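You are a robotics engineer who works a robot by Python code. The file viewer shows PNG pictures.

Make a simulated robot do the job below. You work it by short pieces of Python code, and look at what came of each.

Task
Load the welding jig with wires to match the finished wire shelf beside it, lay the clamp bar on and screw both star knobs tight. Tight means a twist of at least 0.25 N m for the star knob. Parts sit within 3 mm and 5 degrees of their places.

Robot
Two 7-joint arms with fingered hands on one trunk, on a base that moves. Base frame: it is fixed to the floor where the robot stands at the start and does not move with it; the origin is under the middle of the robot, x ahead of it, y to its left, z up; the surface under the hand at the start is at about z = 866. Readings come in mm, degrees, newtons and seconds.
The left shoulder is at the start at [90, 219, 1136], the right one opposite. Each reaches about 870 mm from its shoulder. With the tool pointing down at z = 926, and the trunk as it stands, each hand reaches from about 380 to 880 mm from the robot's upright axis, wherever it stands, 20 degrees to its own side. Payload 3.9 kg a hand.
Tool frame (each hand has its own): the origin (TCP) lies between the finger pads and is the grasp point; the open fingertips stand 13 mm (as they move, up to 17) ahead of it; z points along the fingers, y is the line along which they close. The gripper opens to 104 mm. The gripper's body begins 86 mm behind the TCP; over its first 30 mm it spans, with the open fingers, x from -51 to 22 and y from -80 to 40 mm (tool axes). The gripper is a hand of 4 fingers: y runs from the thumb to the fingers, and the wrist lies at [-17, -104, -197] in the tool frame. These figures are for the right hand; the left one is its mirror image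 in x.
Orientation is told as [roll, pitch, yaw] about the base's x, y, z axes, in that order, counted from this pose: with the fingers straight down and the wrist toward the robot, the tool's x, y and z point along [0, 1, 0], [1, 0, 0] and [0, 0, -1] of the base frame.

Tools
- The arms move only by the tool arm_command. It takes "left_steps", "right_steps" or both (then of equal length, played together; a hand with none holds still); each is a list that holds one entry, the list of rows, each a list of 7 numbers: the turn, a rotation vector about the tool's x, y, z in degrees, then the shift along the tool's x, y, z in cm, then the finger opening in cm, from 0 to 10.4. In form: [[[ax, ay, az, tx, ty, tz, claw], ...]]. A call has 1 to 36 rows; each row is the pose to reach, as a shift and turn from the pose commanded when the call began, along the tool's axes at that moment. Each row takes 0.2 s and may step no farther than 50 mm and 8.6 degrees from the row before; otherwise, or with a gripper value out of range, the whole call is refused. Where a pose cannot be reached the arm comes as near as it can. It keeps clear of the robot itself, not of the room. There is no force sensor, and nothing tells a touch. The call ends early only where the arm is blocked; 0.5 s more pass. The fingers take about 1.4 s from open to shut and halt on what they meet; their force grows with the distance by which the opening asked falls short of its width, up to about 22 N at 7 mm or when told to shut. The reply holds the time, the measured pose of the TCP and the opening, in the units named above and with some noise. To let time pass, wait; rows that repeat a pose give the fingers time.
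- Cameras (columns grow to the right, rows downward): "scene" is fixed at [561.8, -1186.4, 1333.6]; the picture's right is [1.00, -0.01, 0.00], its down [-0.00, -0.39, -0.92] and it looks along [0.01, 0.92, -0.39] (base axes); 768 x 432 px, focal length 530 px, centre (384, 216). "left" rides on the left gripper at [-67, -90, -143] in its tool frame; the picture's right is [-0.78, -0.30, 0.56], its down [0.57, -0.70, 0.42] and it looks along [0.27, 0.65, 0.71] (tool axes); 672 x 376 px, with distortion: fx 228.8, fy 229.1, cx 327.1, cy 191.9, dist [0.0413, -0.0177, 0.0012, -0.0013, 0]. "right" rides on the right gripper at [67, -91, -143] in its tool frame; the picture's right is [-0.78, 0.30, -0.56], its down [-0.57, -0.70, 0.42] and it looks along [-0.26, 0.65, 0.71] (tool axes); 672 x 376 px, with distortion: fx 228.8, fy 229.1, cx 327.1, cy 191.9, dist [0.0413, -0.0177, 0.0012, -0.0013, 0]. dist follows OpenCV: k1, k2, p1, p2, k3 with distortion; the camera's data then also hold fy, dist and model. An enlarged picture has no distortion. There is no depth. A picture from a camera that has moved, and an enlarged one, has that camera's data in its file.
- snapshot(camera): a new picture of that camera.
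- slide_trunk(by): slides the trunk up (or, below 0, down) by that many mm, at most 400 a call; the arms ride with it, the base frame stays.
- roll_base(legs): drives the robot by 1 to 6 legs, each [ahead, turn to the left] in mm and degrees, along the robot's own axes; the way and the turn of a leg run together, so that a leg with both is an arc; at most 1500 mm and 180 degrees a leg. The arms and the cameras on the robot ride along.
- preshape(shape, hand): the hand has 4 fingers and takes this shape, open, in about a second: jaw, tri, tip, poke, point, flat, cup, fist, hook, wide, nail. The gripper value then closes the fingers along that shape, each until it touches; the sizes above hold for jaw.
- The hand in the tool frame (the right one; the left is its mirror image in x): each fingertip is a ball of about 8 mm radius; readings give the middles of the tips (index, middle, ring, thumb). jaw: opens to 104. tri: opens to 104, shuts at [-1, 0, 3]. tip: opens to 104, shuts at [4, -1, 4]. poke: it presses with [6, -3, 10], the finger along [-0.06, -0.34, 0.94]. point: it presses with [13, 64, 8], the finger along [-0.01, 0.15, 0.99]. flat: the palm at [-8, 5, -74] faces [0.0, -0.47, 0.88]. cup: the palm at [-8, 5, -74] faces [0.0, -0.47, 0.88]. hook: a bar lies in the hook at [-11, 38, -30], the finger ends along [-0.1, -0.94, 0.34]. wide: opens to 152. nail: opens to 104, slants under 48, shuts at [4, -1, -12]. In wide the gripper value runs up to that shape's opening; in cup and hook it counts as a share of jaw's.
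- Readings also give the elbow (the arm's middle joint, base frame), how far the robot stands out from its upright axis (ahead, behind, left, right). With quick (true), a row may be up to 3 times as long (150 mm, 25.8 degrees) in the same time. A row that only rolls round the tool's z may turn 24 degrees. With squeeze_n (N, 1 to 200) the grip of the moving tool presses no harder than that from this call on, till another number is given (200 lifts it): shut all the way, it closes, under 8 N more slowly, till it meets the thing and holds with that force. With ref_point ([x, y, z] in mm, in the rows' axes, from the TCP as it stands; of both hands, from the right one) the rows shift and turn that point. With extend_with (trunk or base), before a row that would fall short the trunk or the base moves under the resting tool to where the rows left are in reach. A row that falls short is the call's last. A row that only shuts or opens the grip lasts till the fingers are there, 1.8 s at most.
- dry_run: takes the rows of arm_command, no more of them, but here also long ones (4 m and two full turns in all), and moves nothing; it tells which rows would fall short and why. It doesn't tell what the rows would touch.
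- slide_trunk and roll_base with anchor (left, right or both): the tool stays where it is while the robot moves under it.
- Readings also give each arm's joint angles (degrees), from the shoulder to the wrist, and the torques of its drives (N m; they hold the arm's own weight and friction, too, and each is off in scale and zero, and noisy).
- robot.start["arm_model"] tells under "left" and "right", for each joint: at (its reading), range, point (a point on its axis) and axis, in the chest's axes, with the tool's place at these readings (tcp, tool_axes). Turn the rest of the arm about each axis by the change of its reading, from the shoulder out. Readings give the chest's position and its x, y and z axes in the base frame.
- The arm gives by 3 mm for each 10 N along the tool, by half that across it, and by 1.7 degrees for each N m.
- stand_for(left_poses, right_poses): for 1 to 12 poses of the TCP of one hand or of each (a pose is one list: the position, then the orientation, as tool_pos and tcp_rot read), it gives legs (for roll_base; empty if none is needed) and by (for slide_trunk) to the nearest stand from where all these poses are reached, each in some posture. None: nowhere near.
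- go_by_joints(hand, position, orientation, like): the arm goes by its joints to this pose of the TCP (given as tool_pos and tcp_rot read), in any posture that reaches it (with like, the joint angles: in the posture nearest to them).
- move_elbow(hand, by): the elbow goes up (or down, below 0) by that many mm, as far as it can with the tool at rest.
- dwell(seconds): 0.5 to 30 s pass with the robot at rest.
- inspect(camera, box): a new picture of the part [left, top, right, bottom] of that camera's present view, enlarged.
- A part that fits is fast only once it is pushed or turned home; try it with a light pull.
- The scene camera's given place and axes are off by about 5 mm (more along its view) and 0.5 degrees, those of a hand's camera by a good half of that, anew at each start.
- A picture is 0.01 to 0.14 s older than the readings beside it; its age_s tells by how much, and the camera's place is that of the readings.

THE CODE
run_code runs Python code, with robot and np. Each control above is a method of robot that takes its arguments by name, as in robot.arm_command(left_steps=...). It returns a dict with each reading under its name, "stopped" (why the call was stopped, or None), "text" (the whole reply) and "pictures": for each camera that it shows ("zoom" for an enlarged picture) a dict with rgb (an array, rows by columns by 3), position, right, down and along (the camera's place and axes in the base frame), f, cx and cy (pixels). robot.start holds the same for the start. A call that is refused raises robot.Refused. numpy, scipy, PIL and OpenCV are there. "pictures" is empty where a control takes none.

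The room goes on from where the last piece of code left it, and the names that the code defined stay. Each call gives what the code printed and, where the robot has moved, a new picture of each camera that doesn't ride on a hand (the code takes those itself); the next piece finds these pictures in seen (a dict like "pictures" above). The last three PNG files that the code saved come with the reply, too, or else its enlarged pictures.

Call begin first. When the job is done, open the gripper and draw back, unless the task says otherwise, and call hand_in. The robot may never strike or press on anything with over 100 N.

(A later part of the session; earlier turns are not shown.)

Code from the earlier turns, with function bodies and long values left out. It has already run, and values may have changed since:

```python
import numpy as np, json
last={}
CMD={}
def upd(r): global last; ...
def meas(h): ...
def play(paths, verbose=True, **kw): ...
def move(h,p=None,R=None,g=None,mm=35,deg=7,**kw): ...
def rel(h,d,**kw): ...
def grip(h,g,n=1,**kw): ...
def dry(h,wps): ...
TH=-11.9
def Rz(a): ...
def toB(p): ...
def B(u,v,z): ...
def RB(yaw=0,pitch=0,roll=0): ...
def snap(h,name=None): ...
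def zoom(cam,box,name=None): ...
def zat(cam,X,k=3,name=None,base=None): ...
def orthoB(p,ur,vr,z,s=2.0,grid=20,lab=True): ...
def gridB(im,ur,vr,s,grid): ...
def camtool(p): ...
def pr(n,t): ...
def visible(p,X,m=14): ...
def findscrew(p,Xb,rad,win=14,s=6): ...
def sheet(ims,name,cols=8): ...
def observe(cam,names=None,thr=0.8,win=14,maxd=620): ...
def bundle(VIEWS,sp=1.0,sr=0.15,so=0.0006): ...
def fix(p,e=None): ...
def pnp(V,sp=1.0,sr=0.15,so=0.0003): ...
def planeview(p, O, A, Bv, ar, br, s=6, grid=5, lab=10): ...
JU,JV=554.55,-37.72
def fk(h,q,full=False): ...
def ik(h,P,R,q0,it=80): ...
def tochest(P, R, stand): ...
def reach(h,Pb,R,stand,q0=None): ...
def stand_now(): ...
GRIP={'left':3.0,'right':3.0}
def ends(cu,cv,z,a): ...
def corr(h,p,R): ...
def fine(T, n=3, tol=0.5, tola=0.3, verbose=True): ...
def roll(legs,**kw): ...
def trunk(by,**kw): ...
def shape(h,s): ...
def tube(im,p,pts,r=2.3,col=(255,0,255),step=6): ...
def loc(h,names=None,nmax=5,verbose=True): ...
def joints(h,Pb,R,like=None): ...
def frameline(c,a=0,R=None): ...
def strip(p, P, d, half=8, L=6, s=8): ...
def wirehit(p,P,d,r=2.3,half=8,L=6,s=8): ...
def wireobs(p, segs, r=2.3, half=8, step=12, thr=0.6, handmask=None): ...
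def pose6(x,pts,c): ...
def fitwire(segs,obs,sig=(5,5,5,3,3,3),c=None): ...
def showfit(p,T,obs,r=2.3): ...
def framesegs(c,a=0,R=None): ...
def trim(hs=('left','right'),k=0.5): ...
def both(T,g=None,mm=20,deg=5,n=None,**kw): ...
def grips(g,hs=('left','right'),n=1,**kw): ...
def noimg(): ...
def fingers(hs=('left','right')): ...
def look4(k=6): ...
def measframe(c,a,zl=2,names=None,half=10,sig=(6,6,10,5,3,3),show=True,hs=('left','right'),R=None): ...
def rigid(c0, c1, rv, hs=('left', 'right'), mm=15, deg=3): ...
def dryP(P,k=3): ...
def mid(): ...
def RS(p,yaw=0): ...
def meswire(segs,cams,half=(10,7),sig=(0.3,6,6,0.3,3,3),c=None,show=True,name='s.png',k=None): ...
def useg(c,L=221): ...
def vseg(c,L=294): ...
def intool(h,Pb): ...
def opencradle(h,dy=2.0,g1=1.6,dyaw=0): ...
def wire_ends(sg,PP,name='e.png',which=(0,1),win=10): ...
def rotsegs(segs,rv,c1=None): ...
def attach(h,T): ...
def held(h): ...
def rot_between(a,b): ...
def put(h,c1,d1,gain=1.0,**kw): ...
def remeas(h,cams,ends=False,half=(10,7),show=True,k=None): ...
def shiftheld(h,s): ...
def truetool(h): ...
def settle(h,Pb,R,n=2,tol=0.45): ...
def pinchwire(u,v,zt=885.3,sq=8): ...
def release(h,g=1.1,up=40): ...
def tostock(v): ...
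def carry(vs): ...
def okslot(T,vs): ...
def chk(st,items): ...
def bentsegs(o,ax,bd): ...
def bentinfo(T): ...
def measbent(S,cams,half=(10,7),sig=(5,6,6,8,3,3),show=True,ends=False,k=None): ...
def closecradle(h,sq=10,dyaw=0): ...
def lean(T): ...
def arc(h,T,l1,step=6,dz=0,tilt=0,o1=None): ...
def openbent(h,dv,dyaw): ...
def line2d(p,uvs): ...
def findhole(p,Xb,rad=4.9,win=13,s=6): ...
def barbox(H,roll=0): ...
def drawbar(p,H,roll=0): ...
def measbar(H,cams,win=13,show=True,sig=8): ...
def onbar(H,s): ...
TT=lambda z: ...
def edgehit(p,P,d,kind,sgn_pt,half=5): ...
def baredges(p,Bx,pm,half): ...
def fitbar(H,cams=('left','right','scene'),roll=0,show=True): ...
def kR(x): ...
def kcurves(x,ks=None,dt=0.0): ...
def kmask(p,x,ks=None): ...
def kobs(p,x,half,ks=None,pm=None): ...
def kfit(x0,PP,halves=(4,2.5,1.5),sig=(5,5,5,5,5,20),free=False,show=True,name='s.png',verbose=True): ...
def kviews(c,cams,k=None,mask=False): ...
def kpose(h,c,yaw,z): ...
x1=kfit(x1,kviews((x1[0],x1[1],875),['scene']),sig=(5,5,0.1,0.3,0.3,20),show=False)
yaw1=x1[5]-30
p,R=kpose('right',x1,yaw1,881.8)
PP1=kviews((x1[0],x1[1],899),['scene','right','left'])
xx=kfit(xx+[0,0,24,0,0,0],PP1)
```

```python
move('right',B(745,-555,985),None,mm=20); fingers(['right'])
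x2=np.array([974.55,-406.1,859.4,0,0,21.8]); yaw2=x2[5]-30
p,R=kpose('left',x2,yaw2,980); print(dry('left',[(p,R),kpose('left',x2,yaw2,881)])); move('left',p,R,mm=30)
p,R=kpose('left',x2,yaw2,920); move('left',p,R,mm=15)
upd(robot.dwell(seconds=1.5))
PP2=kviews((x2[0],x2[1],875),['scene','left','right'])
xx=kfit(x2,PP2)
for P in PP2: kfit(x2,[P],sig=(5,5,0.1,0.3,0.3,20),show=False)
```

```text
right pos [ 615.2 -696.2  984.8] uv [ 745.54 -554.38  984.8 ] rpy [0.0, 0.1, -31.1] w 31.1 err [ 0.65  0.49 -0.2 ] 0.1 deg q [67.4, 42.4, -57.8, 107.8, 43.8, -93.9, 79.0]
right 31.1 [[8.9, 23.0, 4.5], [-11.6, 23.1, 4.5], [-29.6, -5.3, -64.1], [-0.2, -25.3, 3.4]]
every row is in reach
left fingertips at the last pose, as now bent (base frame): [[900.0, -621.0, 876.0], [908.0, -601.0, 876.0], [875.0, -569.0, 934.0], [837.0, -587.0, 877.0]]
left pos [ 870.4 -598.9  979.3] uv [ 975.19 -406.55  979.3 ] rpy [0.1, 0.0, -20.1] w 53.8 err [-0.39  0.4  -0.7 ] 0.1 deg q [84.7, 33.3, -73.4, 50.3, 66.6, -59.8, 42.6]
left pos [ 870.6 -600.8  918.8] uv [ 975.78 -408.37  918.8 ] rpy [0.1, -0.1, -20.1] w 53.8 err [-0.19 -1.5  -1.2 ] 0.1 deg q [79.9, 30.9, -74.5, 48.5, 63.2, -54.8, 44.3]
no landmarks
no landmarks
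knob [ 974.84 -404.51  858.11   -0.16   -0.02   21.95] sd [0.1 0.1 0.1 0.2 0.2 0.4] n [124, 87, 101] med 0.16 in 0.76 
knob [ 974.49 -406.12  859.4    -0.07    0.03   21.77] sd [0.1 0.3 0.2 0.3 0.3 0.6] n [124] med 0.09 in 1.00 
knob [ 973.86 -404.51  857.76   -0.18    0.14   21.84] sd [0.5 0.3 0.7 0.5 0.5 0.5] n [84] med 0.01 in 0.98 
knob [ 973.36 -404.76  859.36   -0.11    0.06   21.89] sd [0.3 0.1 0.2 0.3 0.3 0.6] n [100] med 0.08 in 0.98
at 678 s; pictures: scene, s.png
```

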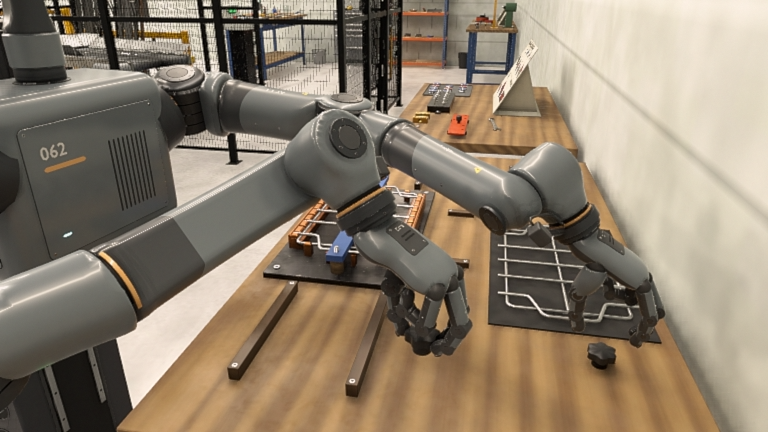

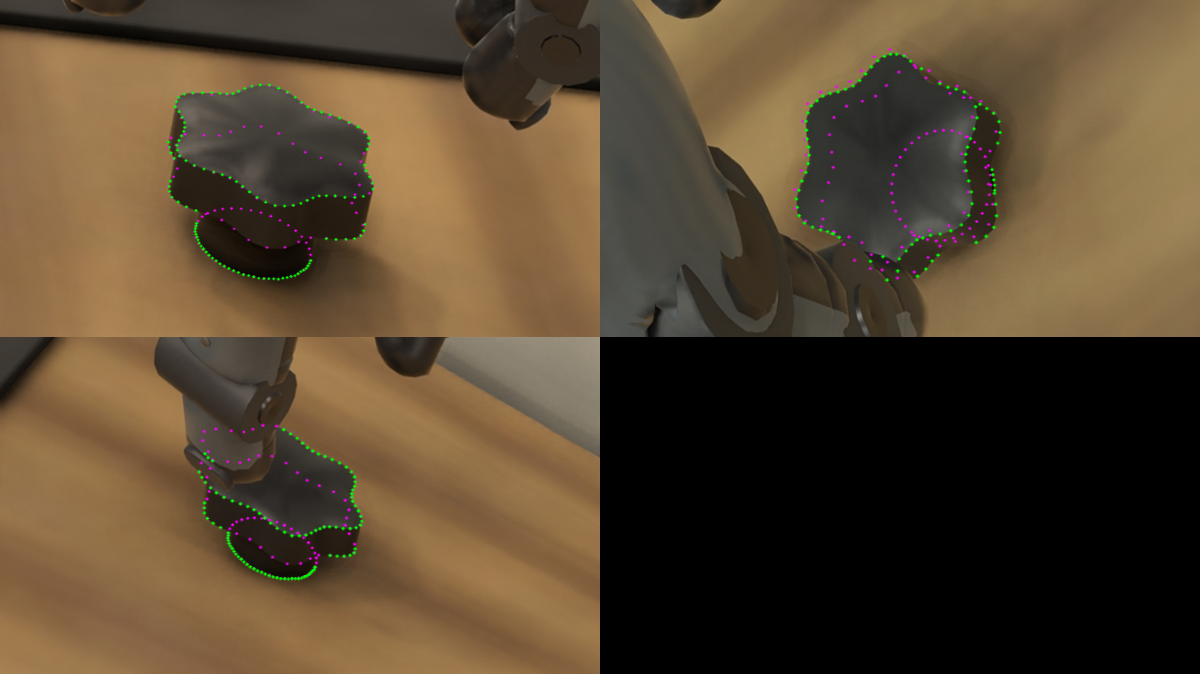

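```python
p,R=kpose('left',(973.7,-405.3),yaw2,881.0); trim('left',0.4); move('left',p,R,mm=7)
xx=kfit(x2,kviews((x2[0],x2[1],875),['scene']),sig=(5,5,0.1,0.3,0.3,20),show=False)
xl=kfit(x2,kviews((x2[0],x2[1],875),['left'],k={'left':4}),sig=(5,5,0.1,0.3,0.3,20),show=False)
print('in tool',intool('left',xl[:3]+[0,0,19]))
if np.hypot(*(xx[:2]-x2[:2]))<1.5:
    grip('left',4.2,n=2,verbose=False); grip('left',0.0,n=4,squeeze_n=12); fingers(['left'])
    PP2=kviews((x2[0],x2[1],875),['scene','left','right']); xx=kfit(x2,PP2)
    print('in tool',intool('left',xx[:3]+[0,0,19]))
```

```text
left pos [ 870.6 -598.1  878.9] uv [ 975.22 -405.72  878.9 ] rpy [0.1, -0.1, -20.1] w 53.8 err [ 0.48  0.25 -2.1 ] 0.1 deg q [76.8, 28.8, -75.1, 46.2, 61.2, -51.3, 44.9]
knob [ 974.5  -406.12  859.4    -0.08    0.02   21.71] sd [0.1 0.3 0.2 0.3 0.3 0.6] n [114] med 0.09 in 1.00 
no landmarks
knob [ 973.48 -404.8   857.85   -0.03    0.43   21.99] sd [0.6 0.2 0.8 0.4 0.6 0.6] n [83] med 0.07 in 0.96 
in tool [ 0.66 -1.86  2.05]
left pos [ 870.6 -598.3  879.2] uv [ 975.26 -405.92  879.2 ] rpy [0.1, -0.1, -20.1] w 32.0 err [ 0.48  0.05 -1.8 ] 0.1 deg q [76.8, 28.8, -75.1, 46.2, 61.2, -51.3, 45.0]
left 32.0 [[-9.3, 23.6, 4.0], [10.6, 22.9, 4.4], [30.0, -7.6, -60.5], [0.1, -25.3, 2.6]]
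no landmarks
no landmarks
knob [ 975.63 -404.9   858.2    -0.05   -0.04   23.01] sd [0.1 0.2 0.1 0.3 0.3 0.7] n [108, 64, 46] med 0.19 in 0.73 
in tool [1.06 0.22 2.01]
at 682 s; pictures: scene, s.png
```

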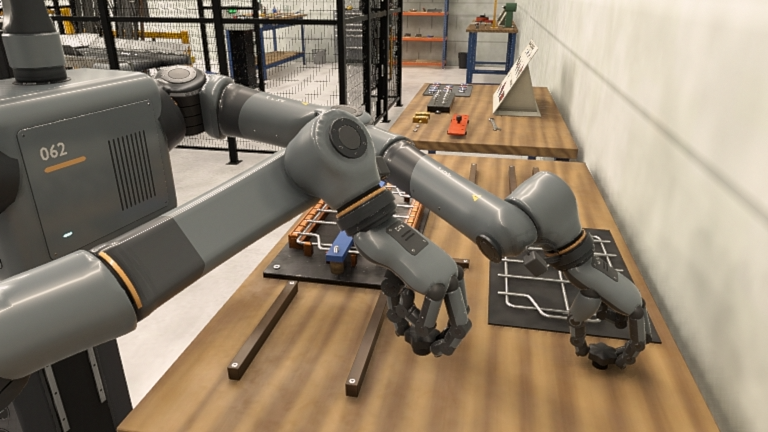

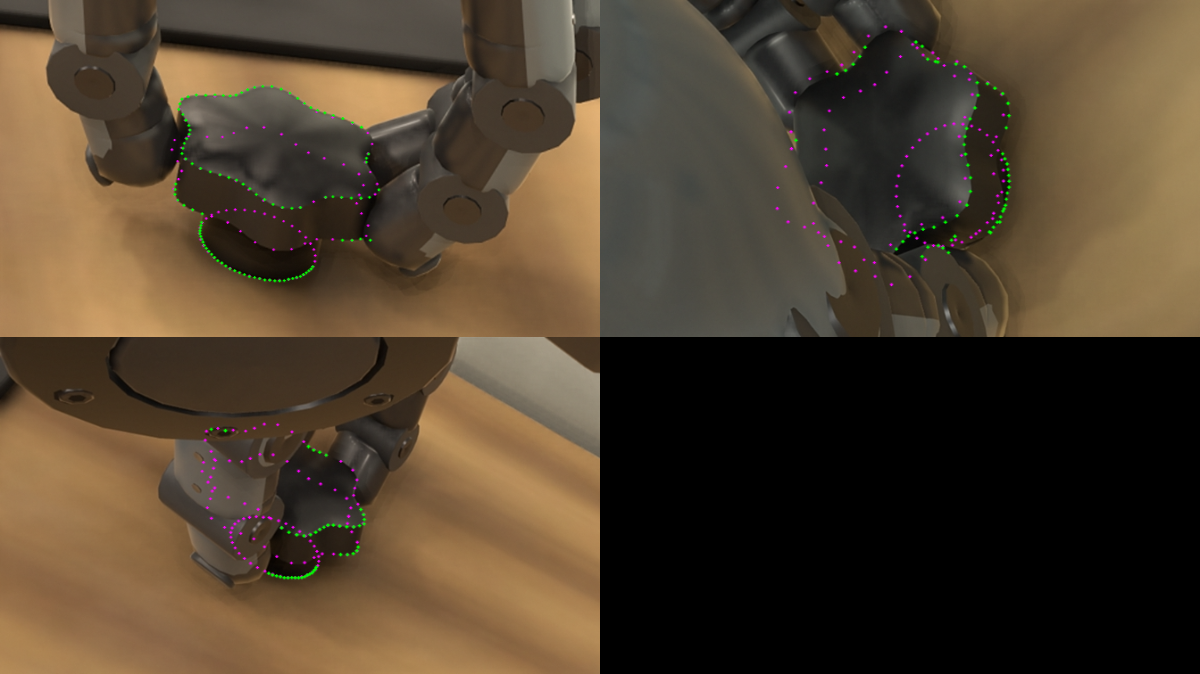

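```python
rel('left',[0,0,24],mm=6,verbose=False); fingers(['left'])
rel('left',[0,0,100],mm=20,verbose=False)
import inspect
pl=RS((560,150,1040),0); pr=RS((560,-150,1040),0); print(pl,pr)
```

```text
left 32.1 [[-9.3, 23.6, 4.0], [10.6, 22.9, 4.4], [30.3, -3.9, -63.5], [0.1, -25.3, 2.6]]
(array([ 637.61, -498.72, 1040.  ]), array([[ 0.38,  0.92,  0.  ],
       [ 0.92, -0.38,  0.  ],
       [ 0.  ,  0.  , -1.  ]])) (array([ 523.29, -776.08, 1040.  ]), array([[ 0.38,  0.92,  0.  ],
       [ 0.92, -0.38,  0.  ],
       [ 0.  ,  0.  , -1.  ]]))
at 685 s; pictures: scene
```

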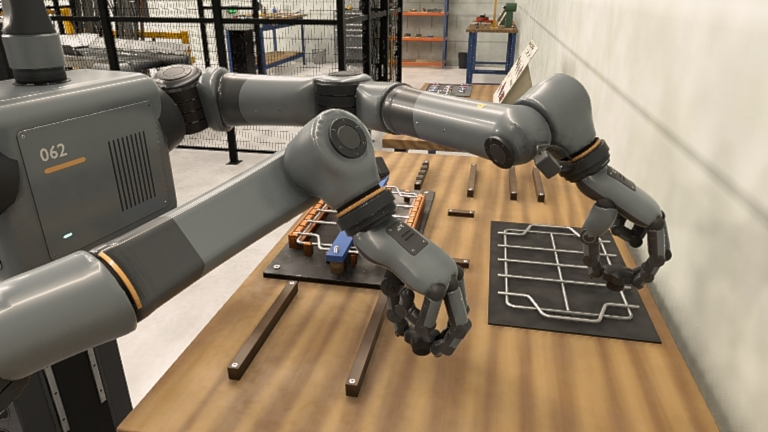

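```python
both({'left':(pl[0],pl[1]),'right':(pr[0],pr[1])},mm=25); fingers(['left','right'])
trunk(100)
roll([[-145,0]])
st=stand_now()
roll([[0,90-st[2]]])
st=stand_now()
roll([[JV-st[1],0]])
st=stand_now()
roll([[0,-st[2]]])
fingers(['left','right'])
```

```text
left pos [ 637.2 -499.1 1038.9] uv [ 726.42 -356.98 1038.9 ] rpy [0.0, 0.1, -22.4] w 30.6 err [-0.41 -0.38 -1.1 ] 0.1 deg q [75.6, 77.4, -63.4, 128.9, 64.7, -76.7, 72.6]
right pos [ 521.4 -777.2 1040.1] uv [ 670.46 -652.98 1040.1 ] rpy [0.4, 0.0, -22.4] w 29.5 err [-1.89 -1.12  0.1 ] 0.4 deg q [56.1, 66.0, -41.0, 127.4, 57.0, -89.7, 66.0]
left 30.6 [[-9.3, 23.6, 4.0], [10.6, 22.9, 4.4], [30.3, -3.9, -63.5], [0.1, -25.3, 2.6]]
right 29.5 [[8.9, 23.0, 4.5], [-11.6, 23.1, 3.7], [-29.5, -3.4, -63.9], [0.0, -25.3, 2.7]]
stand [ 149.7  -401.46  -10.5  1239.4 ]
stand [   5.92 -375.34  -10.5  1239.4 ]
stand [   8.14 -373.75   90.   1239.1 ]
stand [   7.7   -37.01   89.6  1238.6 ]
stand [   7.93  -36.65   -0.1  1238.6 ]
left 30.2 [[-9.3, 23.6, 4.0], [11.0, 22.0, 5.0], [30.3, -3.9, -63.5], [-0.8, -24.4, 2.8]]
right 30.2 [[9.6, 21.6, 4.0], [-11.2, 22.2, 4.0], [-29.5, -3.4, -63.9], [-0.1, -25.4, 3.7]]
at 703 s; pictures: scene
```

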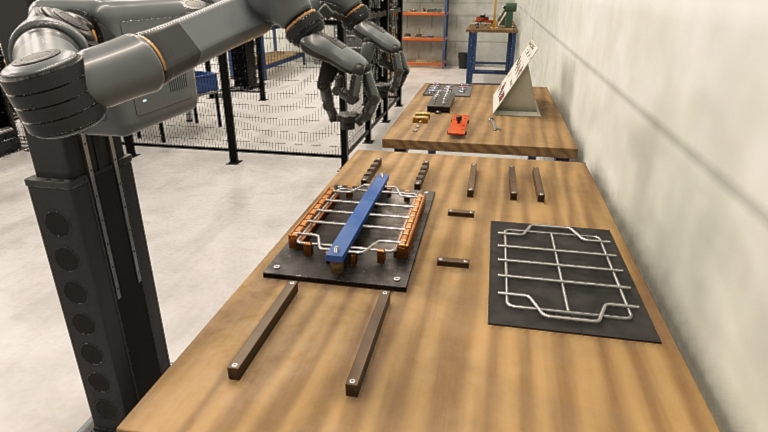

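```python
trunk(-100)
SR=np.array([JU+0.2,JV-205]); SL=np.array([JU+0.2,JV+205])
both({'right':(B(SR[0],SR[1],975),RB(0)),'left':(B(SL[0],SL[1],975),RB(0))},mm=20)
st=stand_now()
for h,S in (('right',SR),('left',SL)):
    for sgn in (1,-1):
        q=last[h+'_joint angles']; out=[]
        for y in range(0,151,15):
            q,e,m=reach(h,(S[0],S[1],935),RB(sgn*y),st,q); out.append('%d:%.0f/%.0f'%(sgn*y,e,m))
        print(h,' '.join(out))
    for sgn in (1,-1):
        print(h,sgn,dry(h,[(B(S[0],S[1],940),RB(sgn*y)) for y in range(0,136,15)]))
```

```text
stand [   7.7   -37.52   -0.1  1138.5 ]
right pos [ 493.8 -351.3  974.3] uv [ 555.63 -241.93  974.3 ] rpy [0.1, -0.1, -11.8] w 30.3 err [ 1.02  0.6  -0.7 ] 0.2 deg q [41.2, 75.6, -38.4, 131.7, 52.4, -77.8, 63.7]
left pos [576.3  50.  971.9] uv [553.6  167.76 971.9 ] rpy [0.1, 0.0, -12.0] w 30.2 err [-1.02  0.71 -3.1 ] 0.1 deg q [64.7, 87.4, -65.9, 133.4, 57.0, -65.3, 71.5]
right 0:0/13 15:0/14 30:0/17 45:0/22 60:0/28 75:0/35 90:0/37 105:0/30 120:0/24 135:0/19 150:0/14
right 0:0/13 -15:0/13 -30:0/14 -45:0/16 -60:0/20 -75:0/21 -90:0/13 -105:0/6 -120:0/1 -135:6/0 -150:31/0
right 1 every row is in reach
right fingertips at the last pose, as now bent (base frame): [[473.0, -339.0, 935.0], [490.0, -327.0, 935.0], [520.0, -339.0, 1003.0], [507.0, -373.0, 936.0]]
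right -1 every row is in reach
right fingertips at the last pose, as now bent (base frame): [[479.0, -372.0, 935.0], [468.0, -356.0, 935.0], [480.0, -325.0, 1003.0], [514.0, -339.0, 936.0]]
left 0:0/12 15:0/12 30:0/13 45:0/16 60:0/20 75:0/21 90:0/13 105:0/6 120:0/1 135:6/0 150:33/0
left 0:0/12 -15:0/13 -30:0/16 -45:0/21 -60:0/27 -75:0/34 -90:0/37 -105:0/30 -120:0/24 -135:0/19 -150:0/14
left 1 every row is in reach
left fingertips at the last pose, as now bent (base frame): [[572.0, 76.0, 934.0], [556.0, 64.0, 934.0], [555.0, 31.0, 1002.0], [591.0, 31.0, 935.0]]
left -1 every row is in reach
left fingertips at the last pose, as now bent (base frame): [[552.0, 45.0, 934.0], [564.0, 29.0, 934.0], [597.0, 28.0, 1002.0], [598.0, 64.0, 935.0]]
at 707 s; pictures: scene
```

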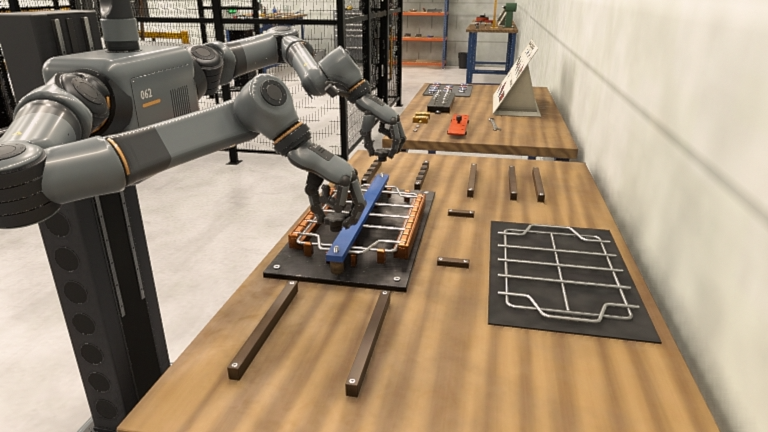

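```python
move('left',B(JU-10,50,985),RB(0),mm=25,verbose=False)
for dv in (-60,0,60):
    segs=[((JU-108,JV+dv,896.5),(JU-30,JV+dv,896.5)),((JU+22,JV+dv,896.5),(JU+108,JV+dv,896.5))]
    c,rv,T,PP=meswire(segs,['left','right','scene'],half=(6,5),show=False)
sheet([showfit(P,T,[],2.5) for P,pm in PP],'e.png',2)
move('right',B(SR[0],SR[1]+1,946.5),RB(0),mm=8)
xr=np.array([SR[0],SR[1],924.3,0,0,32.0])
PP=kviews((SR[0],SR[1],934),['scene','right','left']); xr=kfit(xr,PP)
print('in tool',intool('right',xr[:3]+[0,0,19]))
```

```text
wire centre [552.55 -97.85 896.62] rot(u,v,z) [ 0.   -0.03 -0.13] n [17, 13, 11] med 0.13 in 1.00
wire centre [552.55 -37.54 896.54] rot(u,v,z) [-0.   -0.06  0.05] n [17, 9, 13] med 0.12 in 0.97
wire centre [552.55  22.47 896.76] rot(u,v,z) [ 0.   -0.03  0.12] n [17, 9, 7] med 0.08 in 0.97
right pos [ 492.5 -351.   945.3] uv [ 554.29 -241.9   945.3 ] rpy [0.2, 0.0, -11.8] w 30.3 err [-0.48 -0.08 -1.2 ] 0.2 deg q [38.5, 74.5, -40.8, 131.3, 47.9, -75.6, 64.6]
knob [ 554.56 -241.99  923.33    1.64   -0.1    31.38] sd [0.1 0.1 0.1 0.3 0.3 0.4] n [67, 50, 29] med 0.11 in 0.84 
in tool [-0.1   0.27  2.97]
at 709 s; pictures: scene, e.png, s.png
```

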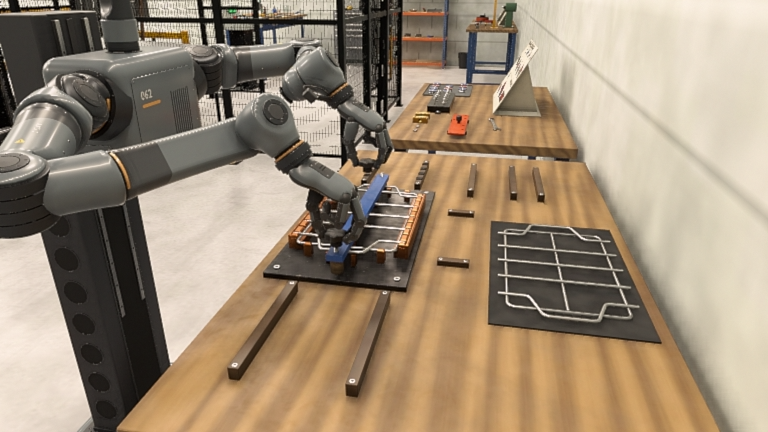

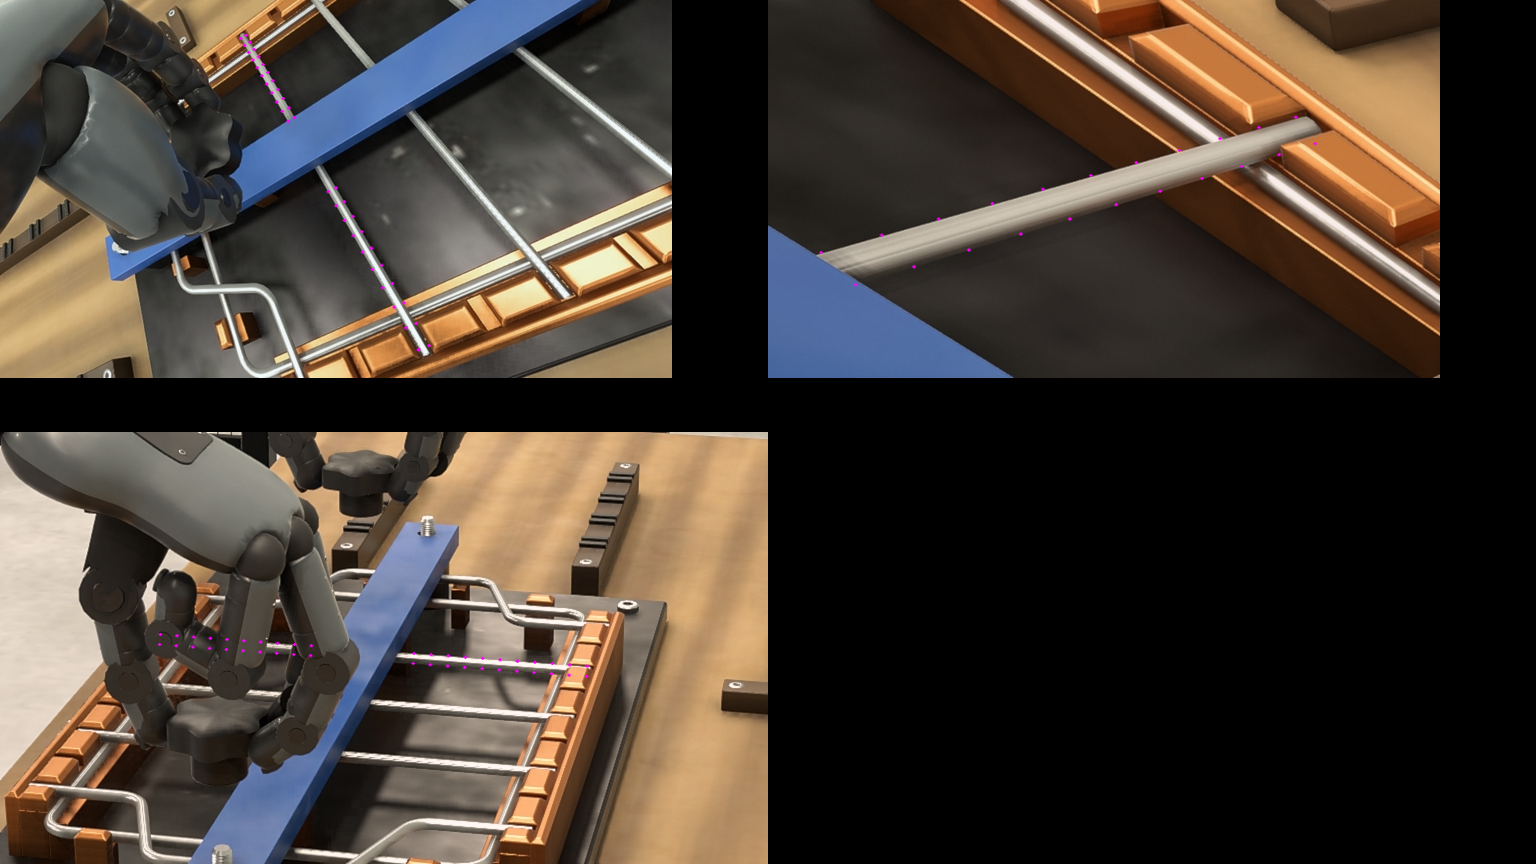

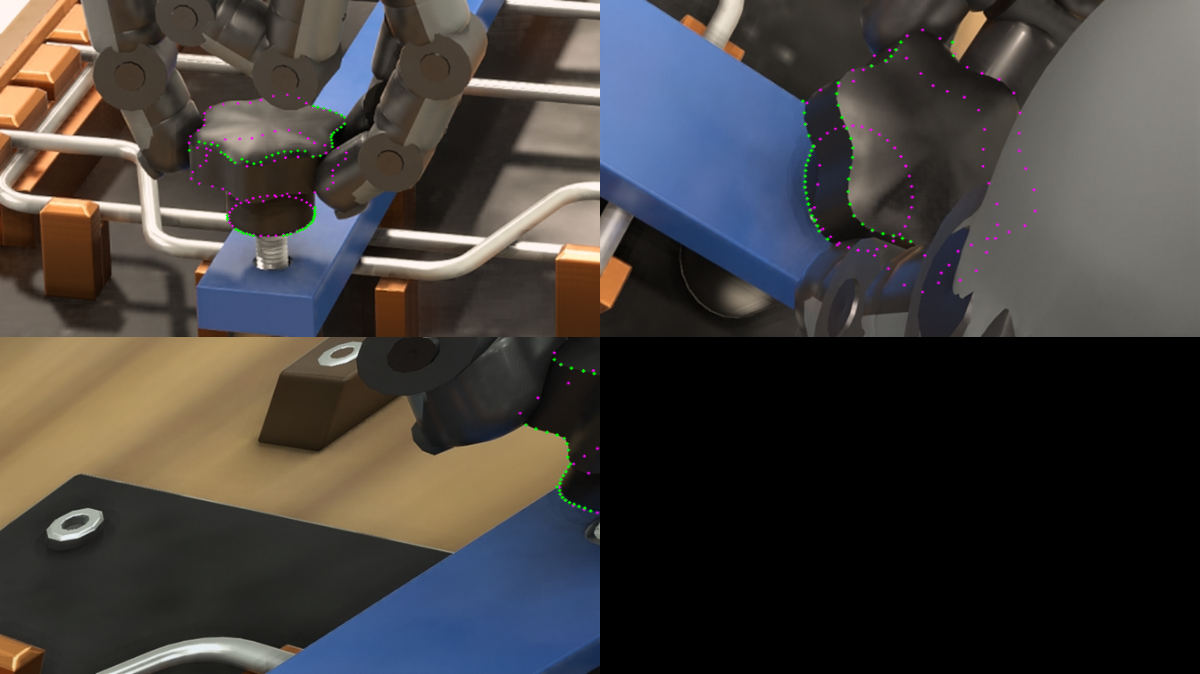

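```python
move('left',B(JU-10,40,985),RB(-35),mm=25,verbose=False)
play(rigid(xr[:3],[SR[0],SR[1],922.5],[-xr[3],-xr[4],0],hs=['right'],mm=1.5))
xr=kfit([SR[0],SR[1],922.5,0,0,xr[5]],kviews((SR[0],SR[1],932),['scene','right','left']),show=False)
print(last['right_joint torques'])
play(rigid(xr[:3],[SR[0],SR[1],919.0],[-xr[3]*0.5,-xr[4]*0.5,0],hs=['right'],mm=0.8))
xr=kfit([SR[0],SR[1],919.5,0,0,xr[5]],kviews((SR[0],SR[1],930),['scene','right','left']))
print(last['right_joint torques']); print('in tool',intool('right',xr[:3]+[0,0,19]))
```

```text
right pos [ 494.1 -351.3  945.5] uv [ 555.92 -241.86  945.5 ] rpy [-1.8, 0.1, -11.8] w 30.3 err [ 0.9  -0.27 -0.15] 0.2 deg q [38.9, 73.1, -43.0, 130.8, 45.1, -76.8, 64.6]
knob [ 554.73 -242.29  922.58   -0.28    0.46   31.6 ] sd [0.2 0.2 0.1 0.3 0.3 0.5] n [57, 52, 80] med 0.17 in 0.87 
[14.63, 4.78, 8.76, 1.7, -1.22, 0.12, 0.15]
right pos [ 493.7 -351.2  941.6] uv [ 555.51 -241.85  941.6 ] rpy [-1.6, 0.1, -11.8] w 31.1 err [ 0.67  0.29 -0.47] 0.3 deg q [38.4, 73.1, -43.2, 130.7, 44.6, -76.4, 64.7]
knob [ 554.4  -243.84  919.59   -1.45   -0.48   32.4 ] sd [0.2 0.2 0.1 0.3 0.3 0.5] n [62, 51, 90] med 0.19 in 0.86 
[13.87, 4.94, 8.4, 1.29, -1.23, 0.28, 0.05]
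in tool [-1.9  -1.1   3.06]
at 713 s; pictures: scene, s.png
```

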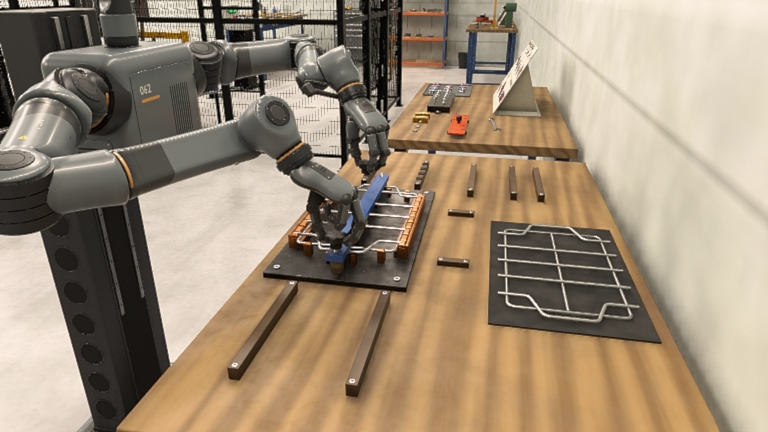

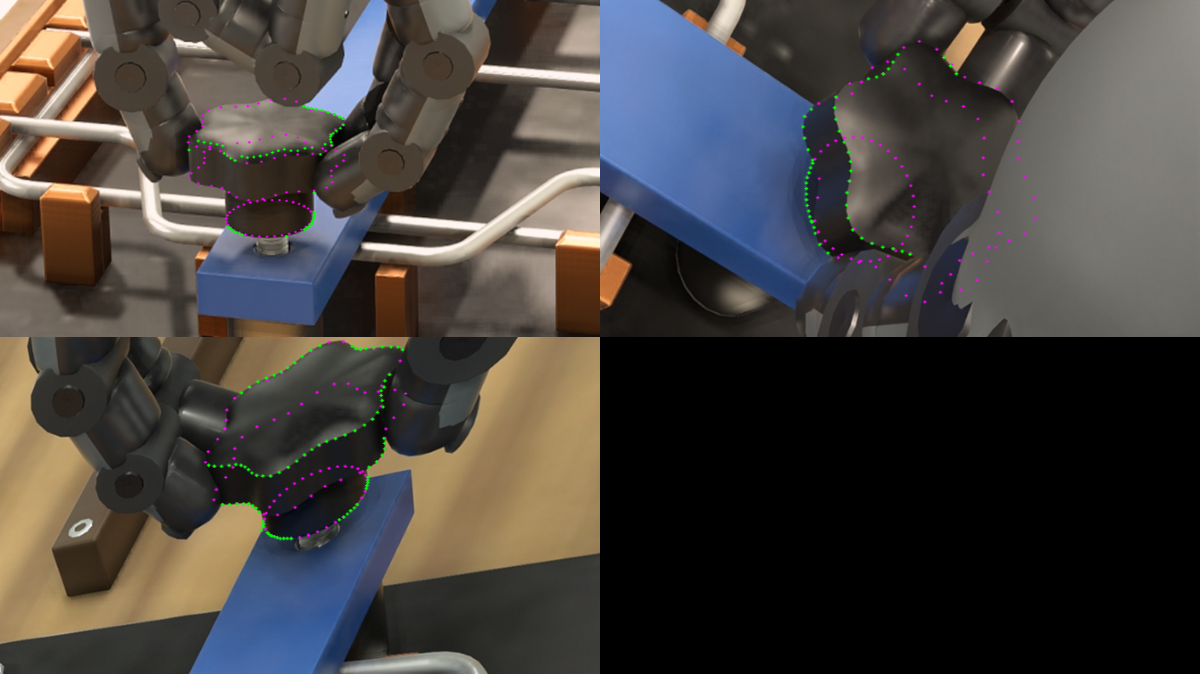

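```python
def kmeas(h,x,show=True,cams=None,**kw):
    o='left' if h=='right' else 'right'
    x=kfit(x,kviews((x[0],x[1],x[2]+11),cams or ['scene',h,o]),show=show,**kw)
    print('   in tool',np.round(intool(h,x[:3]+kR(x)@[0,0,19]),1),'tq',last[h+'_joint torques'],'w',last[h+'_gripper_width']); return x
play(rigid(xr[:3],[SR[0],SR[1]-0.2,919.4],[1.0,0.2,0],hs=['right'],mm=0.8))
xr=kmeas('right',[SR[0],SR[1],919.4,0,0,xr[5]],show=False)
rel('right',[0,0,-2.0],mm=0.7)
xr=kmeas('right',[SR[0],SR[1],918.4,0,0,xr[5]])
```

```text
right pos [ 493.9 -350.4  940.4] uv [ 555.54 -241.03  940.4 ] rpy [-0.6, 0.3, -11.8] w 31.1 err [ 0.35  0.67 -1.5 ] 0.3 deg q [37.9, 73.3, -42.6, 130.5, 45.5, -75.4, 64.7]
knob [ 554.84 -243.01  918.68   -0.6    -0.16   32.44] sd [0.1 0.2 0.1 0.2 0.3 0.5] n [56, 43, 98] med 0.11 in 0.88 
   in tool [-1.8 -0.7  2.7] tq [14.12, 5.87, 8.76, 1.23, -1.19, 0.26, 0.07] w 31.1
right pos [ 493.9 -351.   937.7] uv [ 555.66 -241.61  937.7 ] rpy [-0.7, 0.3, -11.8] w 31.1 err [ 0.35  0.07 -2.2 ] 0.3 deg q [37.7, 73.3, -42.7, 130.4, 45.3, -75.2, 64.7]
knob [ 554.49 -243.06  916.73   -0.22   -0.21   32.32] sd [0.1 0.2 0.1 0.3 0.3 0.5] n [63, 50, 91] med 0.12 in 0.83 
   in tool [-1.4 -1.2  2. ] tq [14.62, 5.24, 9.25, 1.88, -1.42, 0.41, 0.18] w 31.1
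at 715 s; pictures: scene, s.png
```

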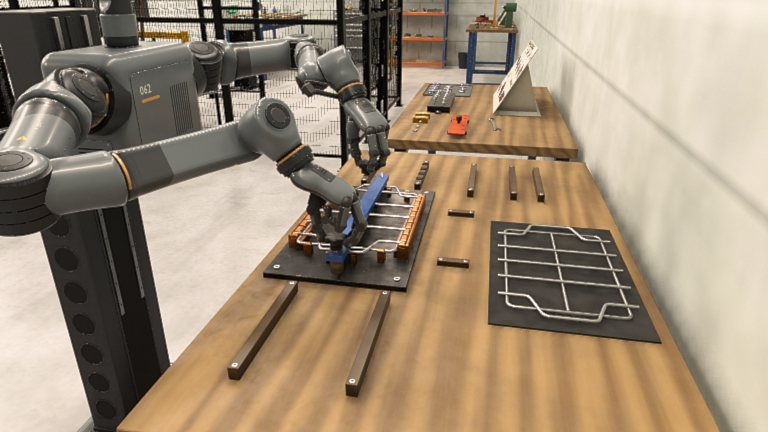

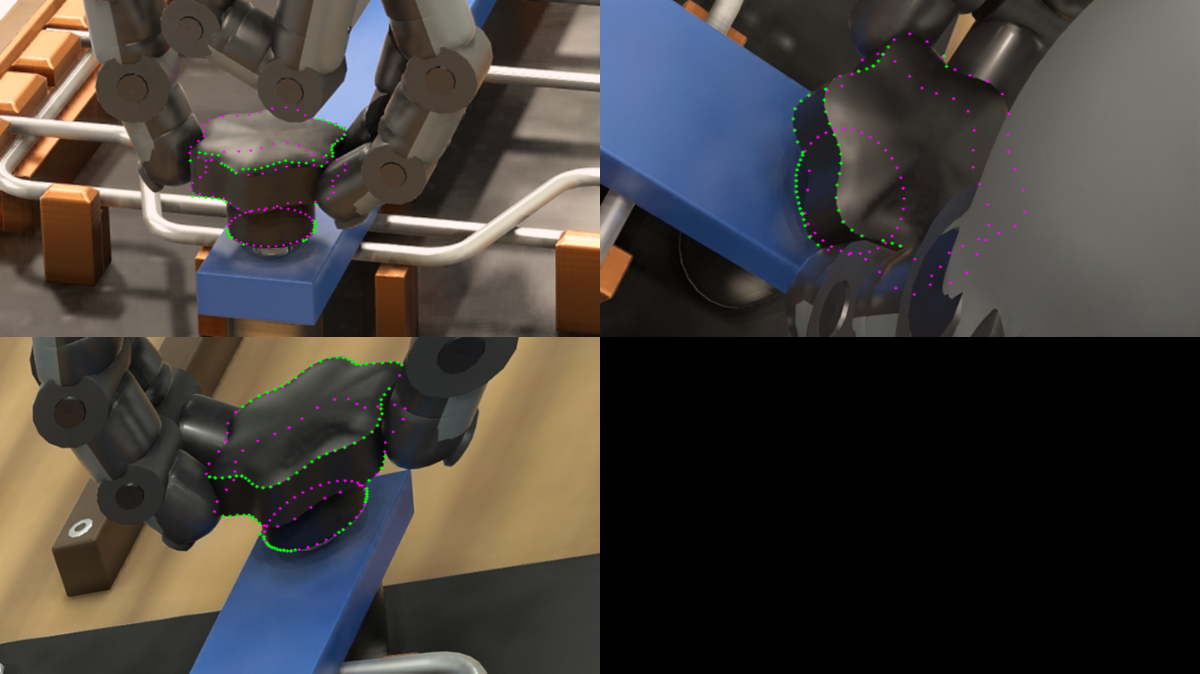

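```python
rel('right',[0,0,-1.5],mm=0.5)
xr=kmeas('right',xr-[0,0,0.7,0,0,0],show=False)
z0=xr[2]
rel('right',[0,0,-1.0],mm=0.5)
xr=kmeas('right',xr-[0,0,0.5,0,0,0])
```

```text
right pos [ 493.8 -350.9  937.5] uv [ 555.54 -241.54  937.5 ] rpy [-0.6, 0.3, -11.8] w 31.1 err [ 0.25  0.17 -0.9 ] 0.3 deg q [37.6, 73.2, -42.7, 130.4, 45.1, -75.1, 64.7]
knob [ 554.49 -243.    916.78   -0.24   -0.27   32.42] sd [0.1 0.2 0.1 0.3 0.3 0.5] n [62, 50, 89] med 0.18 in 0.84 
   in tool [-1.4 -1.1  1.7] tq [13.45, 4.16, 8.15, 1.58, -0.96, 0.28, 0.13] w 31.1
right pos [ 493.8 -351.   937.2] uv [ 555.57 -241.63  937.2 ] rpy [-0.6, 0.2, -11.8] w 30.4 err [ 0.25  0.07 -0.2 ] 0.2 deg q [37.5, 73.3, -42.7, 130.4, 45.0, -74.9, 64.7]
knob [ 554.57 -243.2   916.62   -0.17   -0.09   32.22] sd [0.1 0.2 0.1 0.3 0.3 0.5] n [61, 49, 88] med 0.13 in 0.87 
   in tool [-1.5 -1.   1.6] tq [12.24, 4.52, 7.26, 0.88, -0.7, 0.21, 0.17] w 30.4
at 716 s; pictures: scene, s.png
```

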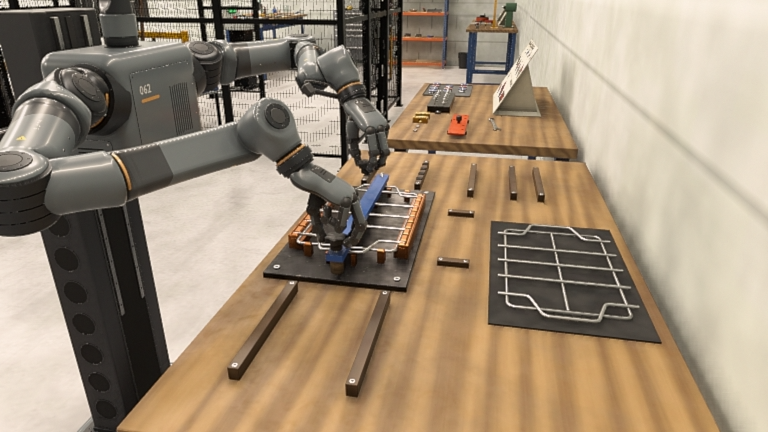

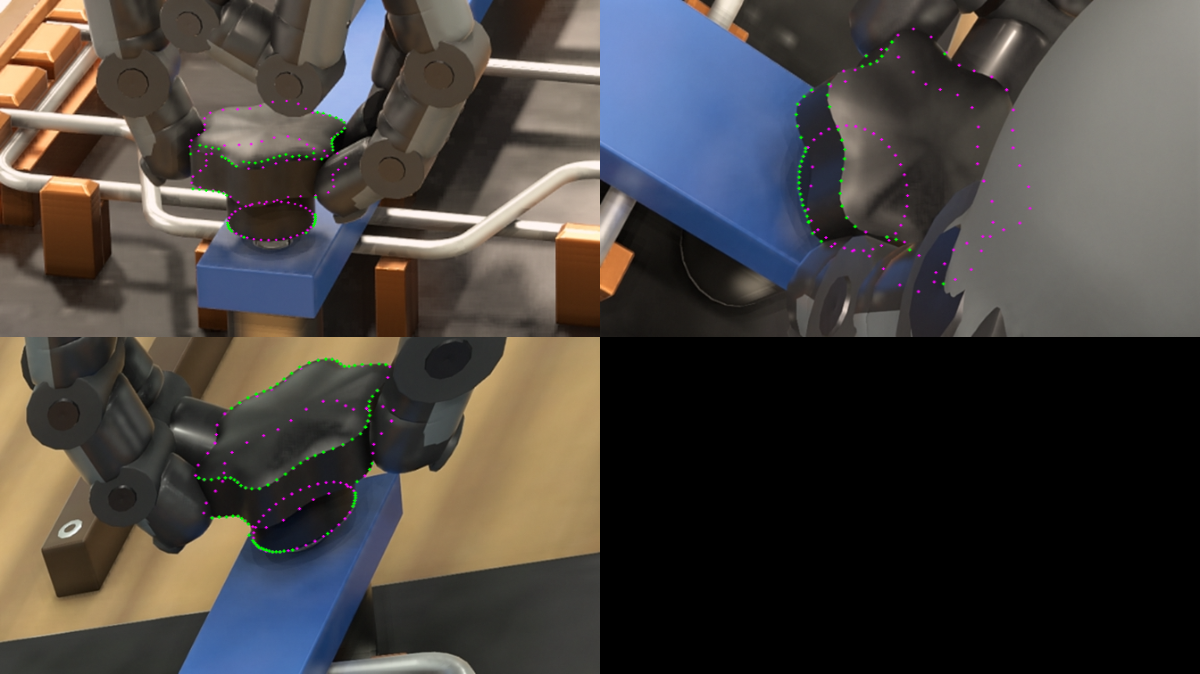

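```python
src='''
def turn(h,S,deg,pitch=1.25,step=7,**kw):
    z=toB(CMD[h][0])[2]
    return play(rigid([S[0],S[1],z],[S[0],S[1],z+deg/360*pitch],[0,0,deg],hs=[h],deg=step),**kw)
def yawof(h):
    y=toB(CMD[h][1][:,1]); return np.degrees(np.arctan2(y[1],y[0]))
'''
open('h21.py','w').write(src); exec(src)
SR=np.array([554.6,-243.0])
turn('right',SR,-75)
xr=kmeas('right',xr+[0,0,-0.2,0,0,-75])
```

```text
right pos [ 494.8 -353.1  937.5] uv [ 556.98 -243.48  937.5 ] rpy [-0.4, 0.0, -86.9] w 30.6 err [ 0.94 -0.3   0.36] 0.1 deg q [70.5, 59.0, -71.2, 115.9, 63.4, -115.3, 141.9]
knob [ 553.62 -241.24  918.1     1.65    2.81  -45.06] sd [0.3 0.4 0.3 0.5 0.7 1.2] n [5, 58, 52] med 0.34 in 0.63 
   in tool [-1.9 -2.3  0.4] tq [15.26, 2.79, 6.61, 0.89, -0.33, -0.81, 0.07] w 30.6
at 719 s; pictures: scene, s.png
```

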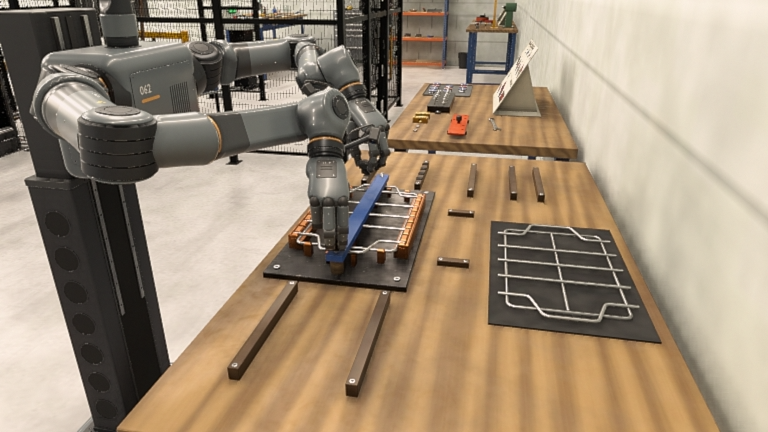

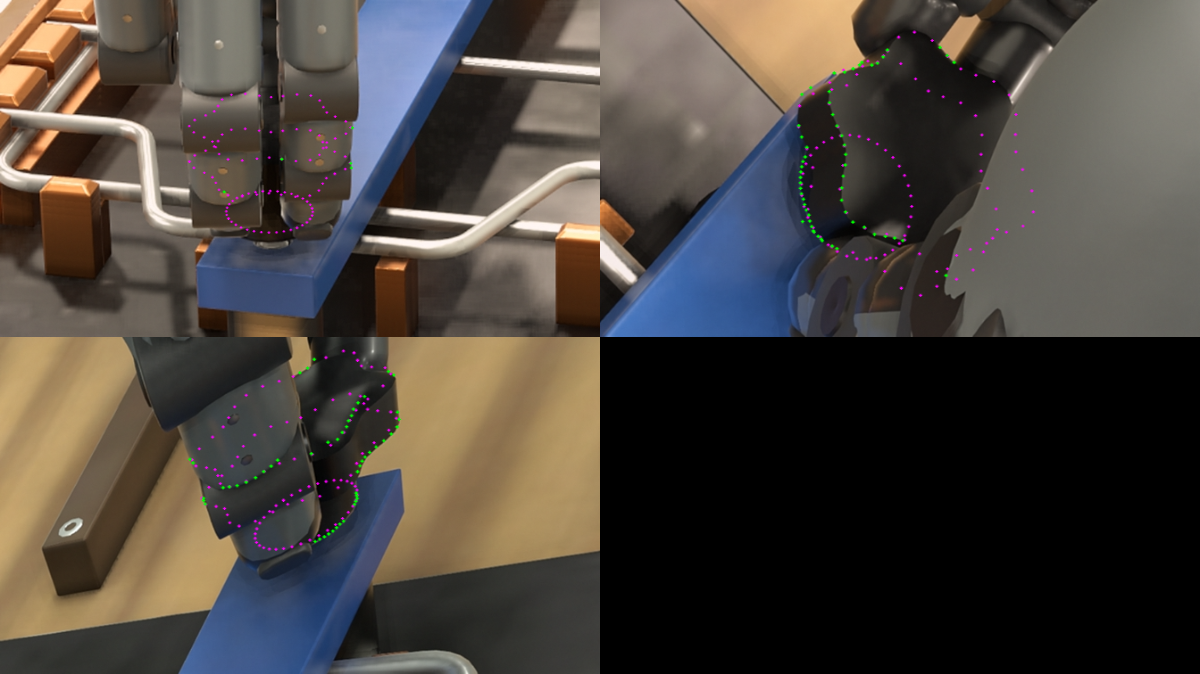

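```python
grip('right',4.0,n=2,verbose=False); grip('right',6.0,n=2,verbose=False)
p,R=kpose('right',SR,0,938.5); move('right',p,R,deg=8)
xr=kmeas('right',[SR[0],SR[1],916.4,0,0,-43])
```

```text
right pos [ 494.8 -351.5  937.2] uv [ 556.65 -241.92  937.2 ] rpy [-0.2, -0.4, -11.7] w 58.4 err [ 0.93  0.3  -1.3 ] 0.5 deg q [66.3, 86.0, -76.1, 132.3, 48.7, -60.4, 76.2]
knob [ 554.51 -243.23  916.26   -0.21    0.1   -43.04] sd [0.1 0.2 0.1 0.3 0.2 0.4] n [66, 64, 120] med 0.11 in 0.88 
   in tool [-1.2 -2.1  1.9] tq [14.07, 4.27, 8.91, -0.39, -0.97, 0.14, 0.19] w 58.4
at 724 s; pictures: scene, s.png
```

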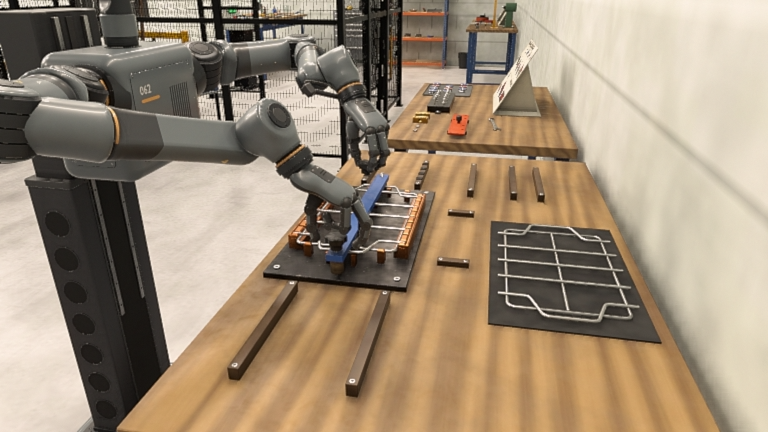

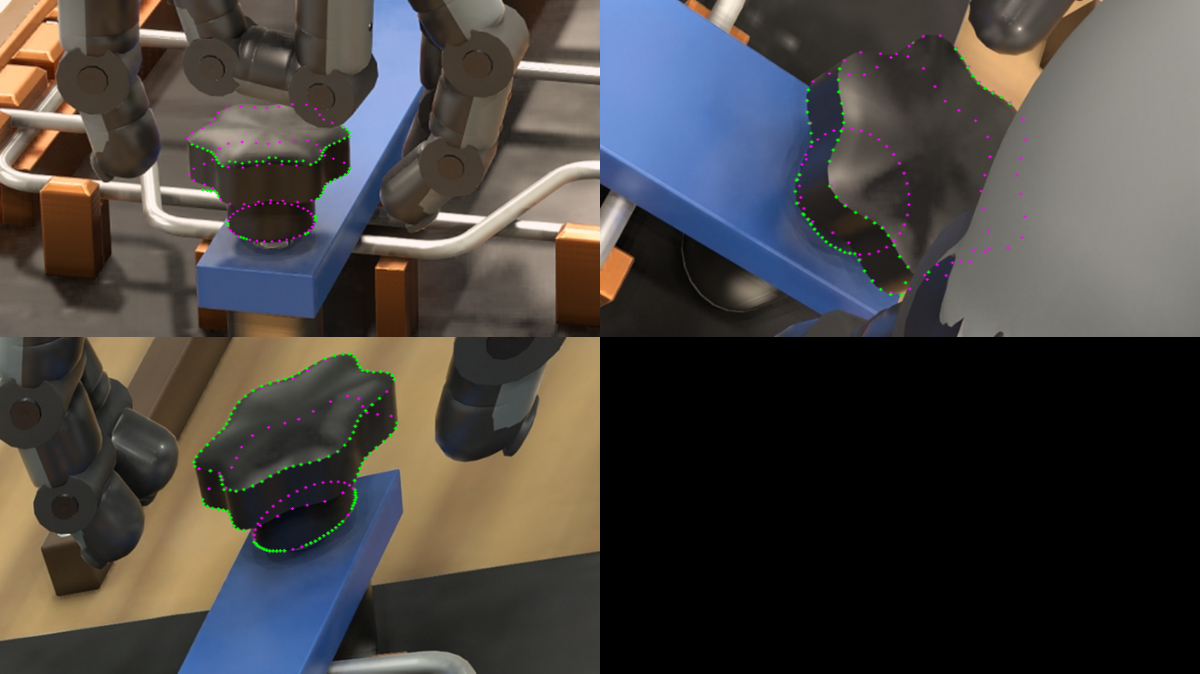

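```python
src='''
def ypath(h,S,y1,z1,step=8,g=None):
    y0=yawof(h); z0=toB(CMD[h][0])[2]; n=max(1,int(np.ceil(abs(y1-y0)/step-1e-6)))
    return [(*kpose(h,S,y0+(y1-y0)*i/n,z0+(z1-z0)*i/n),GRIP[h] if g is None else g) for i in range(1,n+1)]
def goyaw(h,S,y1,z1,step=8,**kw): return play({h:ypath(h,S,y1,z1,step)},**kw)
def valley(phi,near): return near+((phi+30-near+30)%60-30)
def stroke(h,S,x,ystart,sweep,pitch=1.25,sq=12,push=0.6,yview=0,show=False,dz=2.9):
    y0=valley(x[5],ystart); z=x[2]+19+dz
    if not goyaw(h,S,y0,z,verbose=False): return None
    grip(h,4.4,n=1,verbose=False); grip(h,0.0,n=3,squeeze_n=sq,verbose=False); w=last[h+'_gripper_width']
    ok=goyaw(h,S,y0-sweep,z-push-sweep/360*pitch,step=7,verbose=False); tq=last[h+'_joint torques']; ye=last[h+'_tcp_rot'][2]-TH; w2=last[h+'_gripper_width']
    print('stroke %.0f -> %.1f (read %.1f) w %.1f %.1f'%(y0,y0-sweep,ye,w,w2),'err',np.round(toB(meas(h)[0]-CMD[h][0]),1))
    grip(h,4.0,n=2,verbose=False); grip(h,6.0,n=2,verbose=False)
    if not ok: return None
    goyaw(h,S,yview,z,verbose=False)
    return kmeas(h,[S[0],S[1],x[2]-sweep/360*pitch,0,0,x[5]-sweep],show=show)
'''
open('h22.py','w').write(src); exec(src)
SR=np.array([554.5,-243.1])
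xr=stroke('right',SR,xr,105,180,show=True)
```

```text
stroke 107 -> -73.0 (read -73.1) w 29.6 28.3 err [ 2.  -1.8  0.4]
knob [ 554.5  -243.2   915.65   -0.14    0.06 -219.47] sd [0.1 0.2 0.1 0.3 0.3 0.4] n [62, 65, 115] med 0.11 in 0.89 
   in tool [-0.8 -1.9  3.8] tq [13.62, 2.89, 8.58, -0.15, -1.04, 0.12, 0.2] w 59.6
at 741 s; pictures: scene, s.png
```

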